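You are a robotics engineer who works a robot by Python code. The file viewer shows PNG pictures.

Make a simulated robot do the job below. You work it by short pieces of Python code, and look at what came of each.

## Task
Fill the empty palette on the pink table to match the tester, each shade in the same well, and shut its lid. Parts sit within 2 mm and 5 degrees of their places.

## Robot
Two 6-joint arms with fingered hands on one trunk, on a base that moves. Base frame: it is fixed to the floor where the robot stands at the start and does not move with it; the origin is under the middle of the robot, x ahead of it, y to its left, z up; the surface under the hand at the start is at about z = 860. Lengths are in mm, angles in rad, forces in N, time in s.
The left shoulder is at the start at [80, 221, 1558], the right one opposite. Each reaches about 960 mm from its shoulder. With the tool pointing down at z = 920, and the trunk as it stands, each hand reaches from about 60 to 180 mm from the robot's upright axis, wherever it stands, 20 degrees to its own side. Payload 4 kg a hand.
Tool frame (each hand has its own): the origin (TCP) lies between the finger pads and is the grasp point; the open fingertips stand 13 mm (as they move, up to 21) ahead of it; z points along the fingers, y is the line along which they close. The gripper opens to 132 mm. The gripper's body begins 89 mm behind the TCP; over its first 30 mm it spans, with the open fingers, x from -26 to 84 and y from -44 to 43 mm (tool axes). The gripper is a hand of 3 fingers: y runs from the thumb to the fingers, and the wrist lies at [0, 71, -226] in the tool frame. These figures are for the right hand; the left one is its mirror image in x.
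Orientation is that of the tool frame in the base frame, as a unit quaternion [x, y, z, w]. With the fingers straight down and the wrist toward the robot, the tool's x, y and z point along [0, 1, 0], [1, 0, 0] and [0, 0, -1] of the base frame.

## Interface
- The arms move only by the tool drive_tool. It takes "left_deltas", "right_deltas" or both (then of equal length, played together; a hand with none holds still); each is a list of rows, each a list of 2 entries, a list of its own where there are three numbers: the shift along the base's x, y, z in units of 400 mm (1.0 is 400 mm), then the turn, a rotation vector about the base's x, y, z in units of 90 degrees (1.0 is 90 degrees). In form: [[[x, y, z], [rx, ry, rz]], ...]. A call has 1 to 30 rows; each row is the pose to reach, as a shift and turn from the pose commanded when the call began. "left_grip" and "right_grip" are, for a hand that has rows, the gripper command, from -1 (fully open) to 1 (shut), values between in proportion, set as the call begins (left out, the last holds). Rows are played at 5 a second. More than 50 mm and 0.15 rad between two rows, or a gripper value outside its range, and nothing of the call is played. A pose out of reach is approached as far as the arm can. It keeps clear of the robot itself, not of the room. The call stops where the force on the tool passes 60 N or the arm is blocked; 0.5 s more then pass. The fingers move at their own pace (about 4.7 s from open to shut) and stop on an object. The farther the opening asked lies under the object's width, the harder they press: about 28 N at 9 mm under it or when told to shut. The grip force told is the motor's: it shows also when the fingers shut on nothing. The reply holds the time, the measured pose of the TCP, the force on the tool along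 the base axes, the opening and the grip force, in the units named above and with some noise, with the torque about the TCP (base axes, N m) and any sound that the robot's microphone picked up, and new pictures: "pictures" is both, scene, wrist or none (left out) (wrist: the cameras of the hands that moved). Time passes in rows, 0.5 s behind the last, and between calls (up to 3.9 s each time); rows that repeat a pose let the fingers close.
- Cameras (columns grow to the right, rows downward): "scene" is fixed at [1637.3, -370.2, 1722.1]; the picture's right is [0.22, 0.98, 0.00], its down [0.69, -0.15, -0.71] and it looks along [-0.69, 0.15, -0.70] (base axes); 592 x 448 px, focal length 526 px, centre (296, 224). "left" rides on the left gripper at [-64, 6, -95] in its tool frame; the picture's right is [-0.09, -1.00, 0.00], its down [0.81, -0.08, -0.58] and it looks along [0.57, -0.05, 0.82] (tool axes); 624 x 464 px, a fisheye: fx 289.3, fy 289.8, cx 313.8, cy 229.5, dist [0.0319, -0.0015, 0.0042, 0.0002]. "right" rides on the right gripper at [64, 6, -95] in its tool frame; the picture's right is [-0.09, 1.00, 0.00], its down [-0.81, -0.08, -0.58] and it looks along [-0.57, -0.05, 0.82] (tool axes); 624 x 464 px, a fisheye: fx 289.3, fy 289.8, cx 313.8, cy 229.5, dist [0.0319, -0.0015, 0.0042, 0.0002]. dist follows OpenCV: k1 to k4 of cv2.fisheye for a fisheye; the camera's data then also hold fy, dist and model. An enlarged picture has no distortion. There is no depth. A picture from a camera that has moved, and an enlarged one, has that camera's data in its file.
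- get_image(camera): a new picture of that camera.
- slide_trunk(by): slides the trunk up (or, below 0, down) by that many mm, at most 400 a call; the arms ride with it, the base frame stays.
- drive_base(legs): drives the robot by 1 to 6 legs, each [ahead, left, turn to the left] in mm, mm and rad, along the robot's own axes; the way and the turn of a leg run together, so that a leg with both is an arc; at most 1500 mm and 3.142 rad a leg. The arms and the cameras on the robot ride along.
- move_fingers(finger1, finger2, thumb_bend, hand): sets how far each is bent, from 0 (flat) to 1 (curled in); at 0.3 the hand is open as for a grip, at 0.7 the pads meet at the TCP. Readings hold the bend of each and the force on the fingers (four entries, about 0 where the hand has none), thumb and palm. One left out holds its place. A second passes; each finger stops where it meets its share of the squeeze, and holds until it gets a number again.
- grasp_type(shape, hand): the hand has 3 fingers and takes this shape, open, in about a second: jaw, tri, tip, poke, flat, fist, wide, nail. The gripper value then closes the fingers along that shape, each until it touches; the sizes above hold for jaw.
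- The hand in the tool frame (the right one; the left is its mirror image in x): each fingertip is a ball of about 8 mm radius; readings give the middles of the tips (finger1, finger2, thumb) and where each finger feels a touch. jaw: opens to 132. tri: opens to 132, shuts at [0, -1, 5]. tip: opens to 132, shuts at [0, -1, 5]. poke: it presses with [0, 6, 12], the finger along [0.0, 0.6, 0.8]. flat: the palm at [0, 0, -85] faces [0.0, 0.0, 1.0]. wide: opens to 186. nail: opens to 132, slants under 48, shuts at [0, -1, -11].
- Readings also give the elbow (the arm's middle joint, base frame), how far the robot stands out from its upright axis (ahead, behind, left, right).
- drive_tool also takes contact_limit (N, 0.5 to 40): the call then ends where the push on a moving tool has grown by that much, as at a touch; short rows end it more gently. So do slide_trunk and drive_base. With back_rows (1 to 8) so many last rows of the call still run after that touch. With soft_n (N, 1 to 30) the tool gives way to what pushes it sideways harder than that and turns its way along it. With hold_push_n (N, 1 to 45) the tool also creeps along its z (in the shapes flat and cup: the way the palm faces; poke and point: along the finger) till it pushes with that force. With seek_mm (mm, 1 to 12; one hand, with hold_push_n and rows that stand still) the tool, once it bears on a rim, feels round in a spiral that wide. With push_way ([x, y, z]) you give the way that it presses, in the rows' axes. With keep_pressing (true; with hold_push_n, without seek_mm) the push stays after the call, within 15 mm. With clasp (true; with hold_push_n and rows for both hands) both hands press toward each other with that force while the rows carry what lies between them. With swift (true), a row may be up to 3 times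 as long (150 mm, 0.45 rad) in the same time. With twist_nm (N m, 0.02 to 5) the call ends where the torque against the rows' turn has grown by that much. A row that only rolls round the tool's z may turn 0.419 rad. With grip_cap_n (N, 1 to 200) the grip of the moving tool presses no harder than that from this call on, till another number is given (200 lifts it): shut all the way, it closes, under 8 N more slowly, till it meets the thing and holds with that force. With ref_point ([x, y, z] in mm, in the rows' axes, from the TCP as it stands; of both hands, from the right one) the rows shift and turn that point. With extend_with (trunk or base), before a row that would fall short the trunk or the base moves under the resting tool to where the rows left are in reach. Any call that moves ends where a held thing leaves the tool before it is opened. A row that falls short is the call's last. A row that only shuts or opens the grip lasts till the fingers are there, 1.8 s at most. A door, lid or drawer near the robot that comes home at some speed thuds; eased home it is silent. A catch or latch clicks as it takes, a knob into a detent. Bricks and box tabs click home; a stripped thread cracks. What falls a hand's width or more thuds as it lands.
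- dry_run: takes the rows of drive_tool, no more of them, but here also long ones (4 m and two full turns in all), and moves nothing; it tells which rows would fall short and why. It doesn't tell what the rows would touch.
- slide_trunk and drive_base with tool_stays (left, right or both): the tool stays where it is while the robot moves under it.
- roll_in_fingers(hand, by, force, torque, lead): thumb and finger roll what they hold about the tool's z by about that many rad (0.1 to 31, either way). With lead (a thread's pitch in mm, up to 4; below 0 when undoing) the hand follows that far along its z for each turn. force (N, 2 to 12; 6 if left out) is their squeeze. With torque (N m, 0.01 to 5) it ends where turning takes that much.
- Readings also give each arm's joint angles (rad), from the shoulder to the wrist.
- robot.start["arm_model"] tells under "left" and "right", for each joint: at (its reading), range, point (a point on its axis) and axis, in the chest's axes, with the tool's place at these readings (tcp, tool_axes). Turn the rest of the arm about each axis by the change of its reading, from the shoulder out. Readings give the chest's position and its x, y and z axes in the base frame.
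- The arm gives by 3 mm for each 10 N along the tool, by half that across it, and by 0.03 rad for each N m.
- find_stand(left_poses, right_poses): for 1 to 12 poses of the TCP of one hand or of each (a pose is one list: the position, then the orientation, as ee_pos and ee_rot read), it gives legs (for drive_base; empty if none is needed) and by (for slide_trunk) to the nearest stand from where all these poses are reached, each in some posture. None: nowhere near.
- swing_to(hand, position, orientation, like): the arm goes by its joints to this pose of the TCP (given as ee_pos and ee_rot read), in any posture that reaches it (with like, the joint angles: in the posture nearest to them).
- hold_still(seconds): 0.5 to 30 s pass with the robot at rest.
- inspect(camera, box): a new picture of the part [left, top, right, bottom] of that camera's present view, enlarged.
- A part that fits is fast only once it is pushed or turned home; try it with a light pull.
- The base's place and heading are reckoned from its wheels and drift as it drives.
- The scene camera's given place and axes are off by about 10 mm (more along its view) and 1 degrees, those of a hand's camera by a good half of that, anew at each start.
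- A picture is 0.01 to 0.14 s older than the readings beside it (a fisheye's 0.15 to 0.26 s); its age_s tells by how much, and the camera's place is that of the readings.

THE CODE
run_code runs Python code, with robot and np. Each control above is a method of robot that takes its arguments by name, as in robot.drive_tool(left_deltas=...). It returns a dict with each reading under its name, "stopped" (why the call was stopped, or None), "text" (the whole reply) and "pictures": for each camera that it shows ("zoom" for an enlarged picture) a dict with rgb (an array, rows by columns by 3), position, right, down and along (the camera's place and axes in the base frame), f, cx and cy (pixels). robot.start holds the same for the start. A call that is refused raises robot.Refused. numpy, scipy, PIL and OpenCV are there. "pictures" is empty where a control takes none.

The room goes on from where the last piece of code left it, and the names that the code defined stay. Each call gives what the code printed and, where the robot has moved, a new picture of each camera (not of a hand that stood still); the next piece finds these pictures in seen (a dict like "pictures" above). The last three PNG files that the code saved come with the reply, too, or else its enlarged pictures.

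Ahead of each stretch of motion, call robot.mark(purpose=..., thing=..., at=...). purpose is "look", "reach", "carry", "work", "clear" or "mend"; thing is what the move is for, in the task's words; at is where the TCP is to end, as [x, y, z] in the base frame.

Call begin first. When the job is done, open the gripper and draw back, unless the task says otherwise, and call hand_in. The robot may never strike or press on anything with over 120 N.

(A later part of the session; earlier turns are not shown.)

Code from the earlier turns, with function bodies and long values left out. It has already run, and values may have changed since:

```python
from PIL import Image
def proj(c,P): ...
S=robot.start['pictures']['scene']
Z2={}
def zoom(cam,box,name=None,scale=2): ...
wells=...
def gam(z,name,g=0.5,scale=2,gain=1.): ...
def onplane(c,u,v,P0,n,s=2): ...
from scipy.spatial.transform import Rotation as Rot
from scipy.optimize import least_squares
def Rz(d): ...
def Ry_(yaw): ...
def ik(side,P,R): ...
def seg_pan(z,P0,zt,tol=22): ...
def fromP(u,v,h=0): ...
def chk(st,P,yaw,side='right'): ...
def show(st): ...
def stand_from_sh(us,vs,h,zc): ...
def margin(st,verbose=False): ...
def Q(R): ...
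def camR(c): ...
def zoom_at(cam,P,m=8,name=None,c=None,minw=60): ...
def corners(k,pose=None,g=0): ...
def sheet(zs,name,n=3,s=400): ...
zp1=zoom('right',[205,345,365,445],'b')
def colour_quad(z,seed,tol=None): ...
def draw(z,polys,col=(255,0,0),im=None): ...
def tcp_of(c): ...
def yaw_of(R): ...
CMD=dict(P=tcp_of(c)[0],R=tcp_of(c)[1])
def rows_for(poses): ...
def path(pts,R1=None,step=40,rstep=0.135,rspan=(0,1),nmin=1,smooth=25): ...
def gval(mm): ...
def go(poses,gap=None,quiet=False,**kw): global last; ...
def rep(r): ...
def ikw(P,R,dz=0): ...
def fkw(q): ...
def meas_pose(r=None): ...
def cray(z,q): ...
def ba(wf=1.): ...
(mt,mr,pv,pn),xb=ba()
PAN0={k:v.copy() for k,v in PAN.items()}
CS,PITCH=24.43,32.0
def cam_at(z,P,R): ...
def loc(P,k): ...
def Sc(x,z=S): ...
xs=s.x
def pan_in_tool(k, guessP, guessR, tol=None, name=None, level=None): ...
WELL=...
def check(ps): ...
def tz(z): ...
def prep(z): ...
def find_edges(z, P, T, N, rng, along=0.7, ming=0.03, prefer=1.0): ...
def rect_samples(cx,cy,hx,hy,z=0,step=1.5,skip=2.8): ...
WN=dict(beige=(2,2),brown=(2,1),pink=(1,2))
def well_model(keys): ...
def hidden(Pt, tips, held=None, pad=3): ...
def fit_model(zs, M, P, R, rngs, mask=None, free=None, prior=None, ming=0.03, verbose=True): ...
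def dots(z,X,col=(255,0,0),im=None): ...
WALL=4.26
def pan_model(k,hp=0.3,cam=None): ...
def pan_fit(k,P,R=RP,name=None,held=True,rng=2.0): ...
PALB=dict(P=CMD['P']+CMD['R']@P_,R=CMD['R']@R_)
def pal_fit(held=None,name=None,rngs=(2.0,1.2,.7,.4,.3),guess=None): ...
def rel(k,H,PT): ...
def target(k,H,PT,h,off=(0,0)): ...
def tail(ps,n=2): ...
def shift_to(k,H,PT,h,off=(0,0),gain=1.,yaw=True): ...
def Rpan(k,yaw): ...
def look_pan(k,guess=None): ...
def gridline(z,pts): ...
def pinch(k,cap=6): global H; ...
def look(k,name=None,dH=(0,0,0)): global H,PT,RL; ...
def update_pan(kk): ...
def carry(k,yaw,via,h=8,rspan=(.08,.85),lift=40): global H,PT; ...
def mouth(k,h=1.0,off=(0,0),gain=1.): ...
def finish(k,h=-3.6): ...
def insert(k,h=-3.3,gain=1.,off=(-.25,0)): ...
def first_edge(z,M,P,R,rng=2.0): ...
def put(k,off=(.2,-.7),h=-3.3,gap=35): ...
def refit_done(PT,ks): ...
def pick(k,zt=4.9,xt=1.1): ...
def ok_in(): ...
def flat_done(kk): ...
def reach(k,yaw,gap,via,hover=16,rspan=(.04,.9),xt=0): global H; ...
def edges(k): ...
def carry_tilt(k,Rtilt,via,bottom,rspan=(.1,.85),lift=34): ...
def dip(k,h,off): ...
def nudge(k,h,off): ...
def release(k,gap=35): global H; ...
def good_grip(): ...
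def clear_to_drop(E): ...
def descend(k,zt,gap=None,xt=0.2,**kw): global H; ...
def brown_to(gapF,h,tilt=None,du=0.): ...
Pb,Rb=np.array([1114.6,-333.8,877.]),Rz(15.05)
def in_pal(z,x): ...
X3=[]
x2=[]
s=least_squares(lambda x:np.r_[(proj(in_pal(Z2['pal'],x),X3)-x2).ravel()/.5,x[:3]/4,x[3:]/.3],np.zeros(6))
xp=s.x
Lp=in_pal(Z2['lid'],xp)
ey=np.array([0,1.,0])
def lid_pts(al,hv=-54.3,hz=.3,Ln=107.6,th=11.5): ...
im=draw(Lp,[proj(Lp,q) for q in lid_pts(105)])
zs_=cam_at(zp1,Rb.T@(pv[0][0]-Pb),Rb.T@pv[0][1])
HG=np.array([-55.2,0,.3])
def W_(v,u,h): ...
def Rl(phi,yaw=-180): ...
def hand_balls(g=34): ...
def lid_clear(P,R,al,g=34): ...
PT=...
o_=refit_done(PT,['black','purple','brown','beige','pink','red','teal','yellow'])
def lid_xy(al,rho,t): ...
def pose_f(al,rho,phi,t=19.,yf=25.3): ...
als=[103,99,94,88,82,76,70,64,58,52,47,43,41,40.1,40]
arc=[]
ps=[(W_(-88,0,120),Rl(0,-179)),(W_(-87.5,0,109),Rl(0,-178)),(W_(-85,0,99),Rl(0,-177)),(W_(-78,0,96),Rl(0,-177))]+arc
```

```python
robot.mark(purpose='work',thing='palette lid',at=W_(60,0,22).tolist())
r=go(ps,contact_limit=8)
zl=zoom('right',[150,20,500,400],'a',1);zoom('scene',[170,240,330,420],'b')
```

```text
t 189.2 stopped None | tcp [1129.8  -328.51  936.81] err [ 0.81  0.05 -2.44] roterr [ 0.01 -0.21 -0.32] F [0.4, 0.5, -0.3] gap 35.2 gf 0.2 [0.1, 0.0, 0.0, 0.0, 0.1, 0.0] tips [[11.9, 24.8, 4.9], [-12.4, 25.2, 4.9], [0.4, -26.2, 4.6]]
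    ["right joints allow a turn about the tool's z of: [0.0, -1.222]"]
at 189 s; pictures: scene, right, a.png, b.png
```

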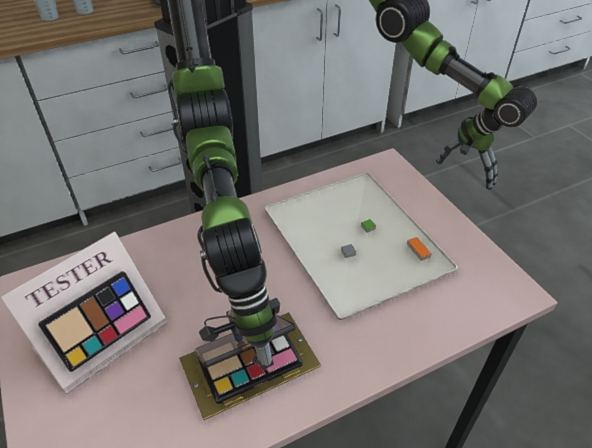

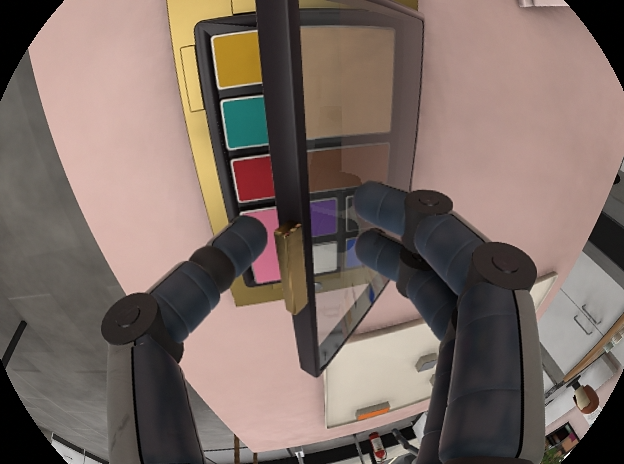

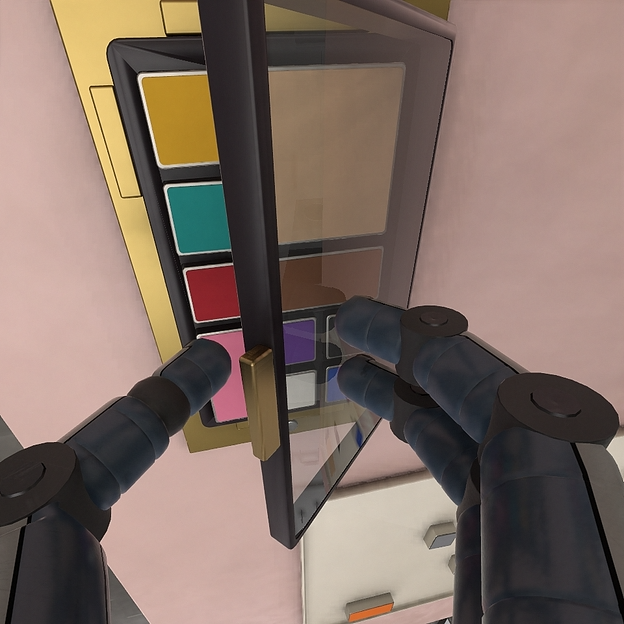

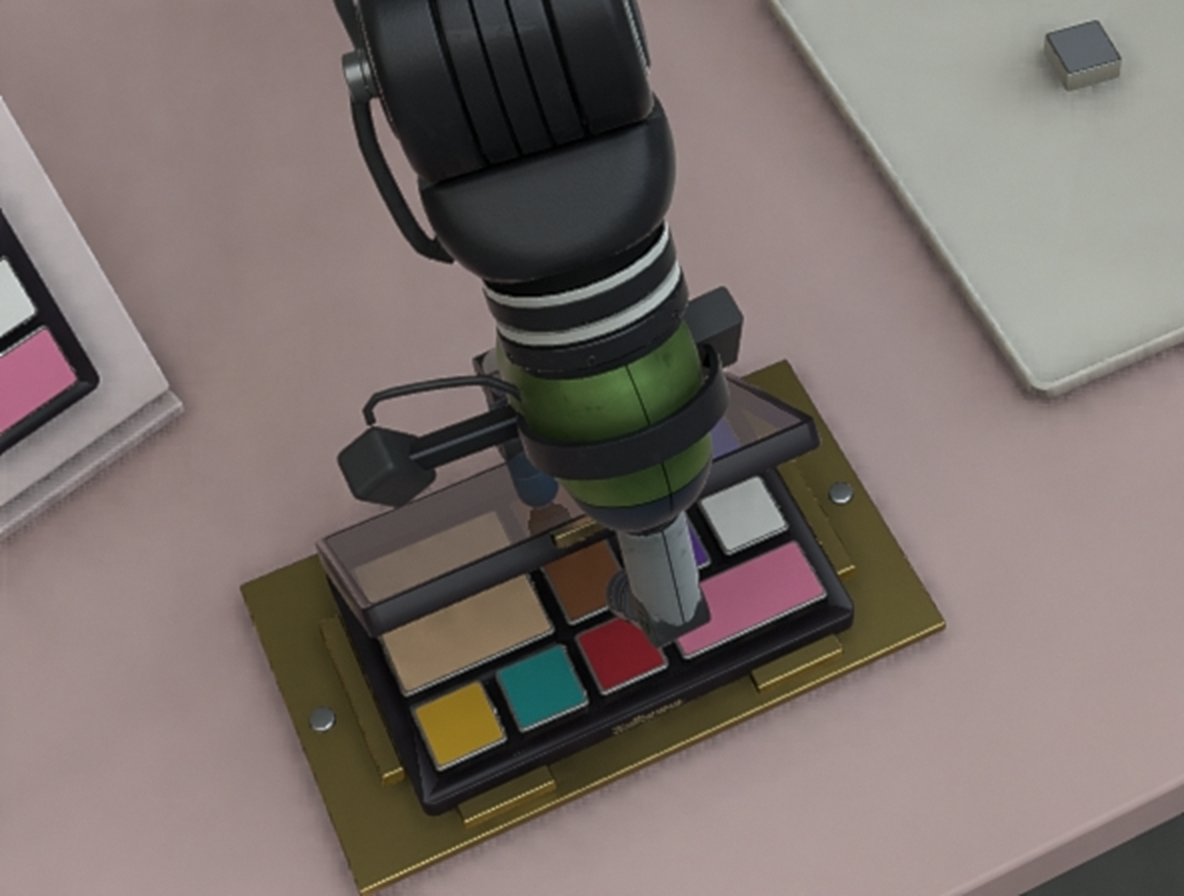

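```python
seq=[(38.5,79,11),(36,87,9),(32,94,6.5),(27,98,4),(22,99,2),(17,99,.5),(12,99,0),(8,99,0),(5,99,0),(3,99,0),(1.8,99,0),(1,99,0),(.3,99,0),(-.3,99,0),(-.9,99,0),(-1.4,99,0),(-1.7,99,0)]
ps=[pose_f(al,rho,phi,t=19.5) for al,rho,phi in seq]
if check(ps):
    r=go(ps,contact_limit=8)
    print((np.array(r['right_ee_pos'])-Pb)@Rb)
    zl=zoom('right',[150,20,500,400],'a',1);zoom('scene',[170,290,330,420],'b')
```

```text
17 every row is in reach
t 193.8 stopped None | tcp [1183.02 -314.37  898.93] err [1.55 0.07 0.08] roterr [ 0.13 -0.06 -0.38] F [-1.0, -0.8, 4.1] gap 35.6 gf 0.0 [0.3, 3.9, 0.0, 0.0, 0.0, 0.0] tips [[11.9, 24.8, 4.9], [-11.9, 26.0, 5.6], [0.4, -26.2, 4.6]]
    ['right_touch: [[13.5, 23.4, 14.0], [-10.9, 24.9, 14.6], -]', "right joints allow a turn about the tool's z of: [0.175, -0.873]", 'heard: click']
[70.26  2.13 23.5 ]
at 194 s; pictures: scene, right, a.png, b.png
```

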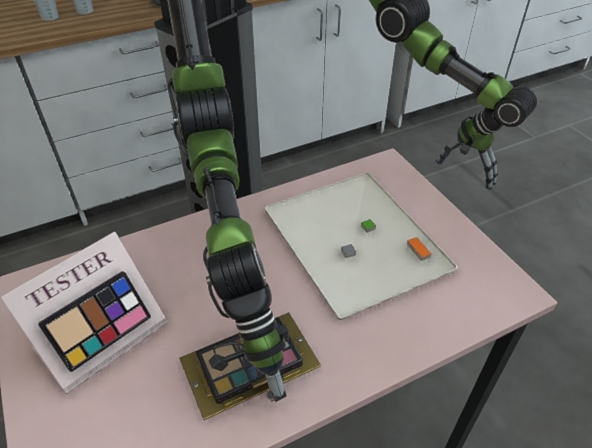

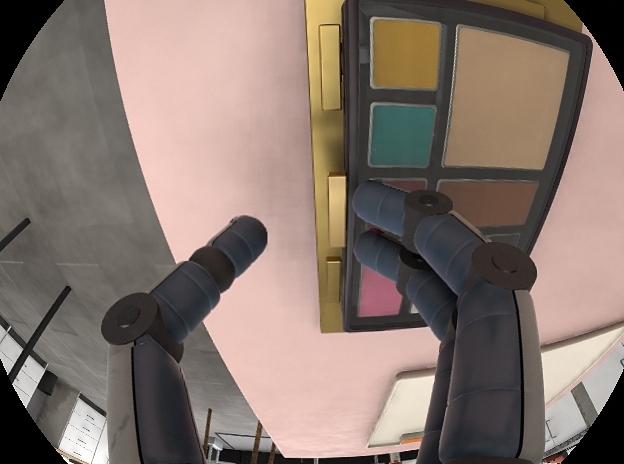

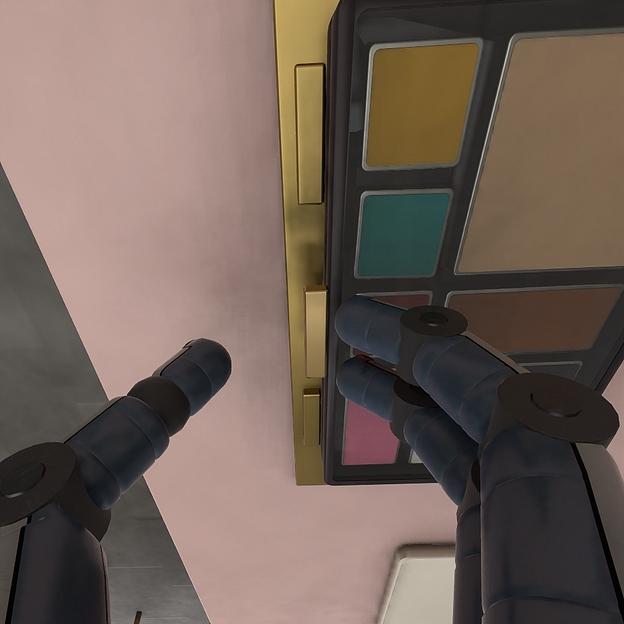

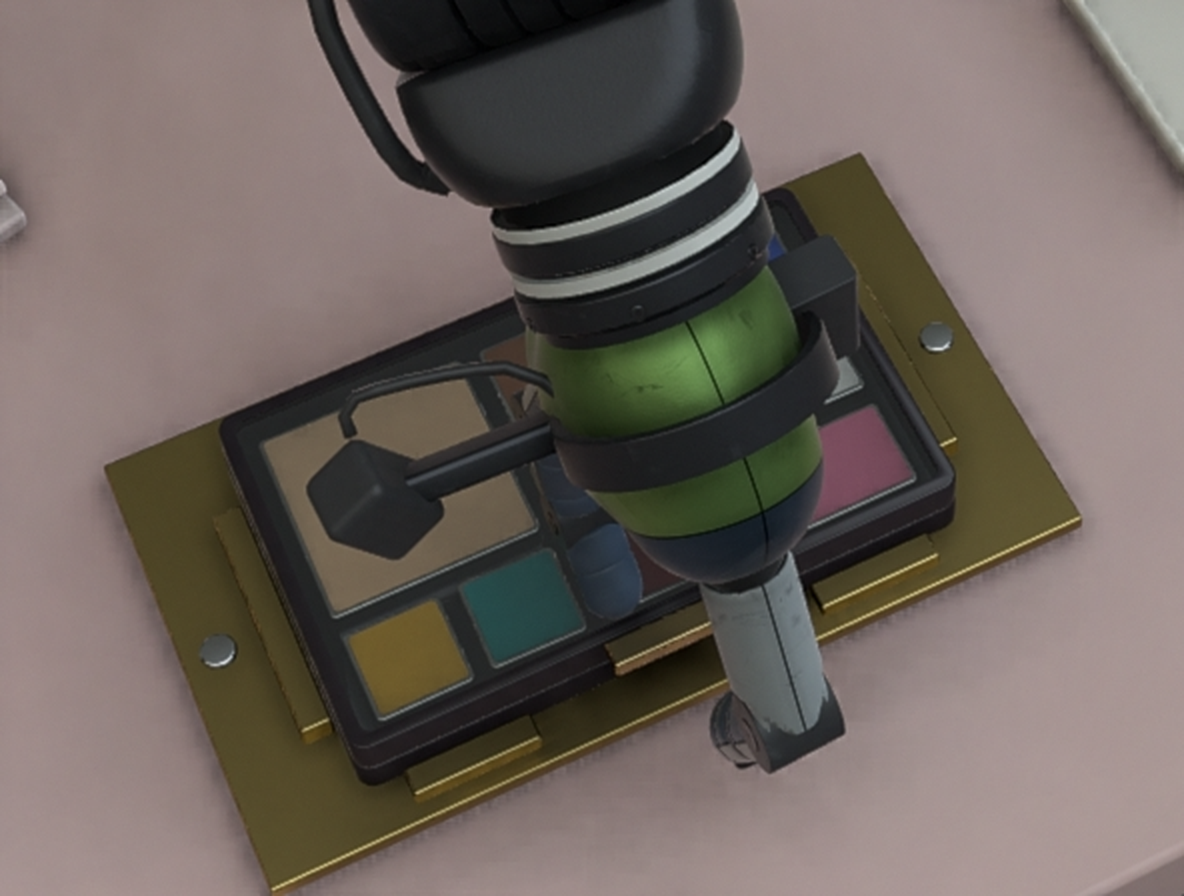

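```python
Pt=W_(-130,110,150)
ps=path([CMD['P']+[0,0,70],Pt],Rl(0,-140),step=36,rspan=(.2,1),smooth=50,nmin=15)
if check(ps):
    robot.mark(purpose='clear',thing='palette lid',at=Pt.tolist())
    r=go(ps,gap=132,grip_cap_n=200)
    zc_=zoom('scene',[180,305,325,415]);zp_=in_pal(zc_,xp)
    gam(zc_,'a',.7,2)
    z=zoom('scene',[195,365,265,415]);gam(z,'b',.6,2)
    zoom('scene',[0,150,470,420],'c')
    for kk in ('green','grey','orange'):
        uv=proj(S,PAN0[kk][:3])[0];z=zoom('scene',[uv[0]-45,uv[1]-34,uv[0]+45,uv[1]+34]);print(kk,seg_pan(z,PAN0[kk][:3],875),PAN0[kk])
```

```text
15 every row is in reach
t 197.2 stopped None | tcp [ 959.57 -261.25 1027.03] err [-0.93  0.08  0.03] roterr [ 0.07 -0.38 -0.38] F [0.4, 0.8, -0.2] gap 131.3 gf 0.0 [0.0, 0.0, 0.1, 0.0, 0.0, 0.0] tips [[12.3, 73.7, 5.4], [-11.9, 73.7, 4.9], [0.2, -74.7, 3.8]]
    ["right joints allow a turn about the tool's z of: [0.524, -0.698]"]
green ((838.3262939453125, -22.043663024902344), (23.69574546813965, 23.604827880859375), 16.73285484313965) [839.03 -19.56 875.    17.93]
grey ((903.7285766601562, -88.78255462646484), (25.578067779541016, 24.180143356323242), 7.565296649932861) [903.17 -89.05 875.     7.67]
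orange ((930.6327514648438, 64.02534484863281), (54.25501251220703, 23.091737747192383), 12.581411361694336) [930.62  64.02 875.    12.64]
at 197 s; pictures: scene, right, a.png, b.png, c.png
```

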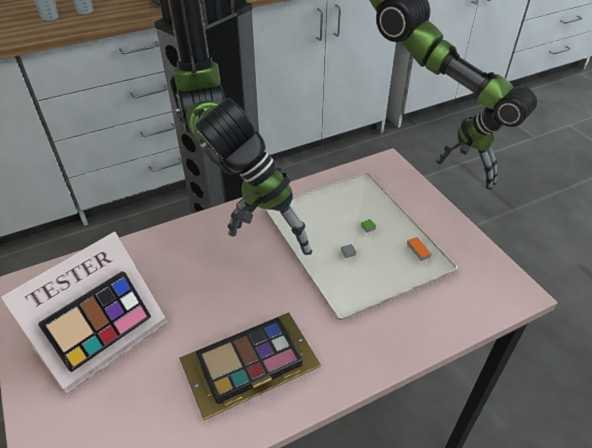

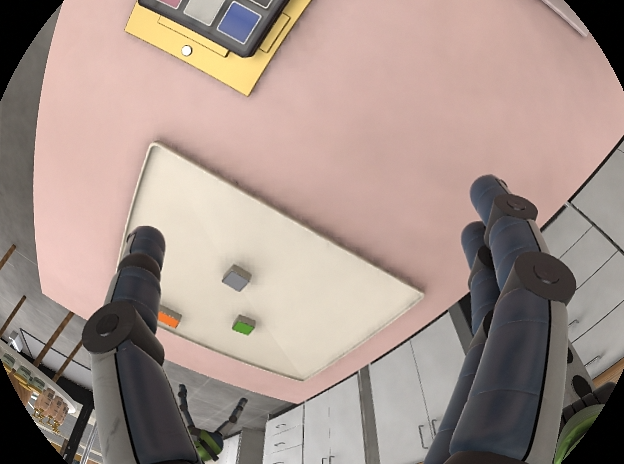

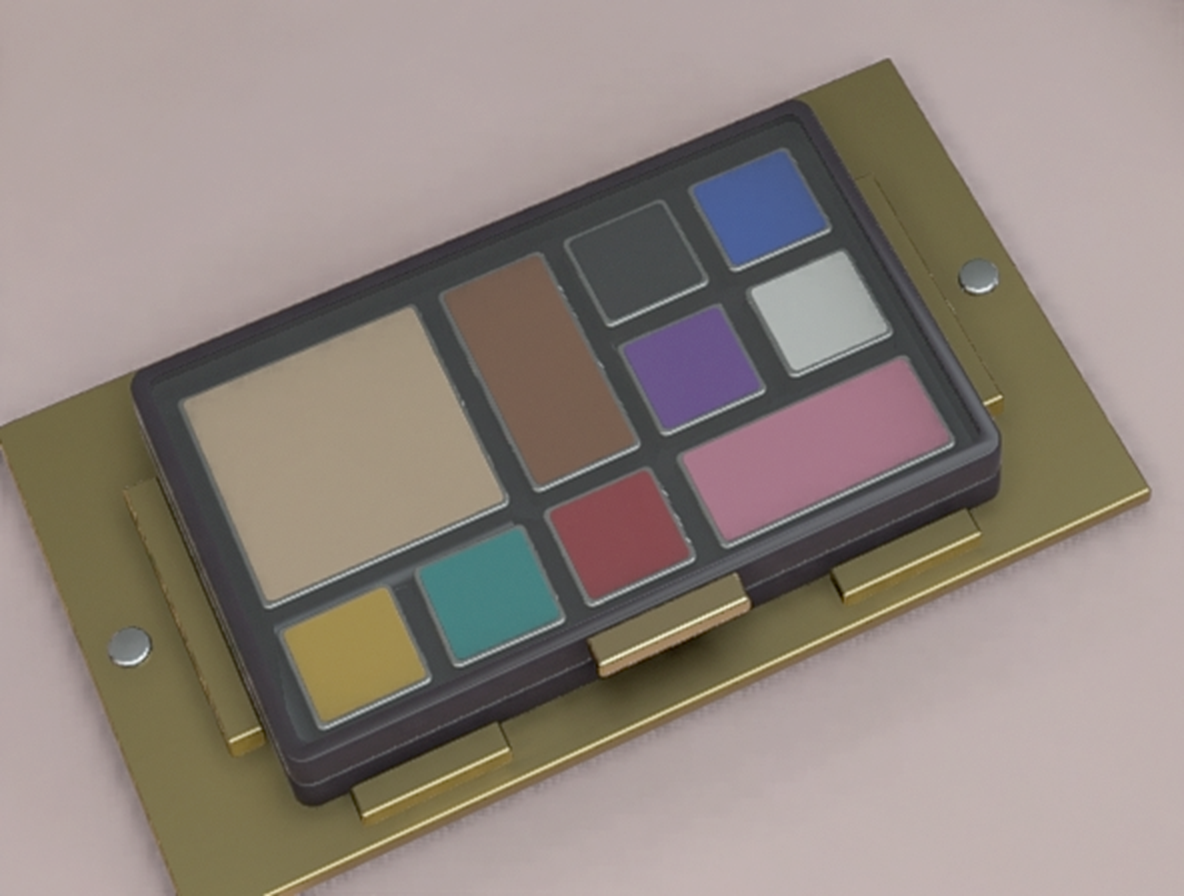

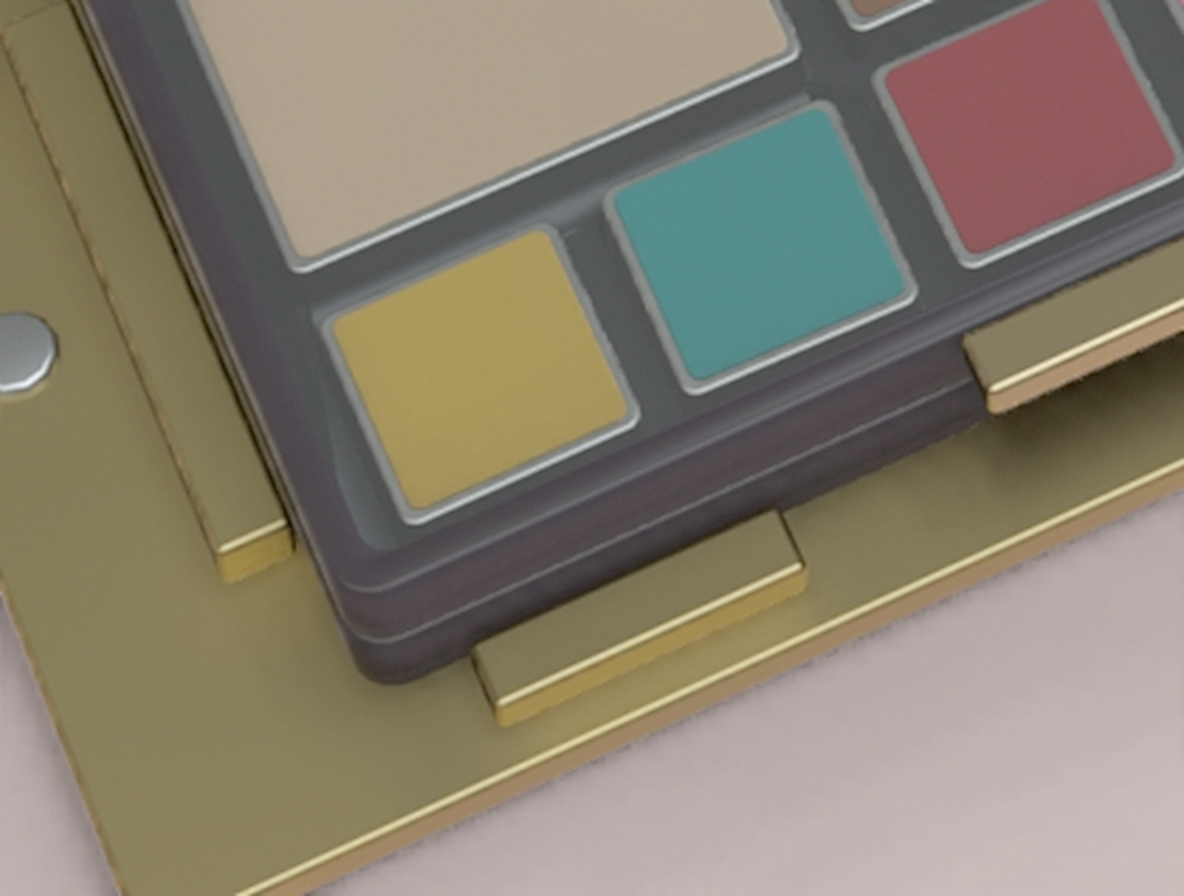

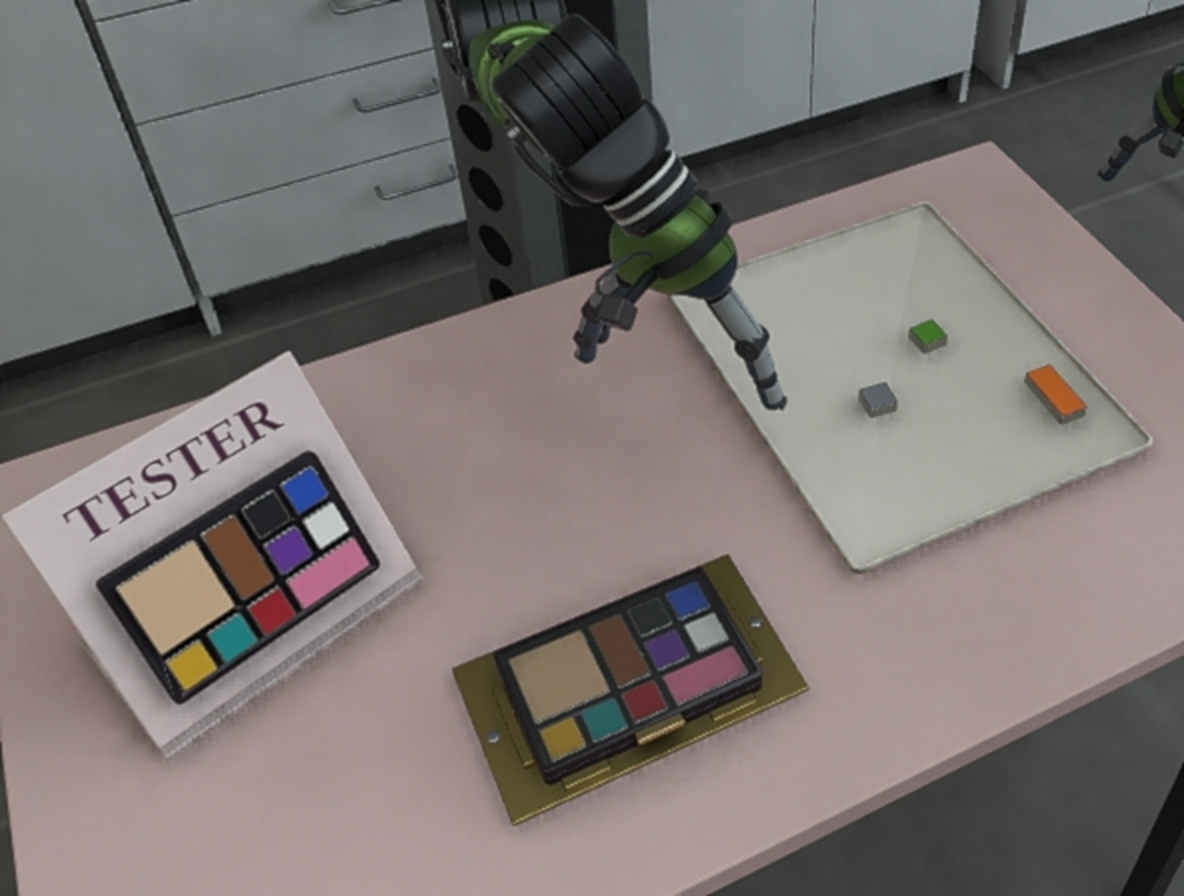

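Request:
hand_in()

```text
Handed in.
```

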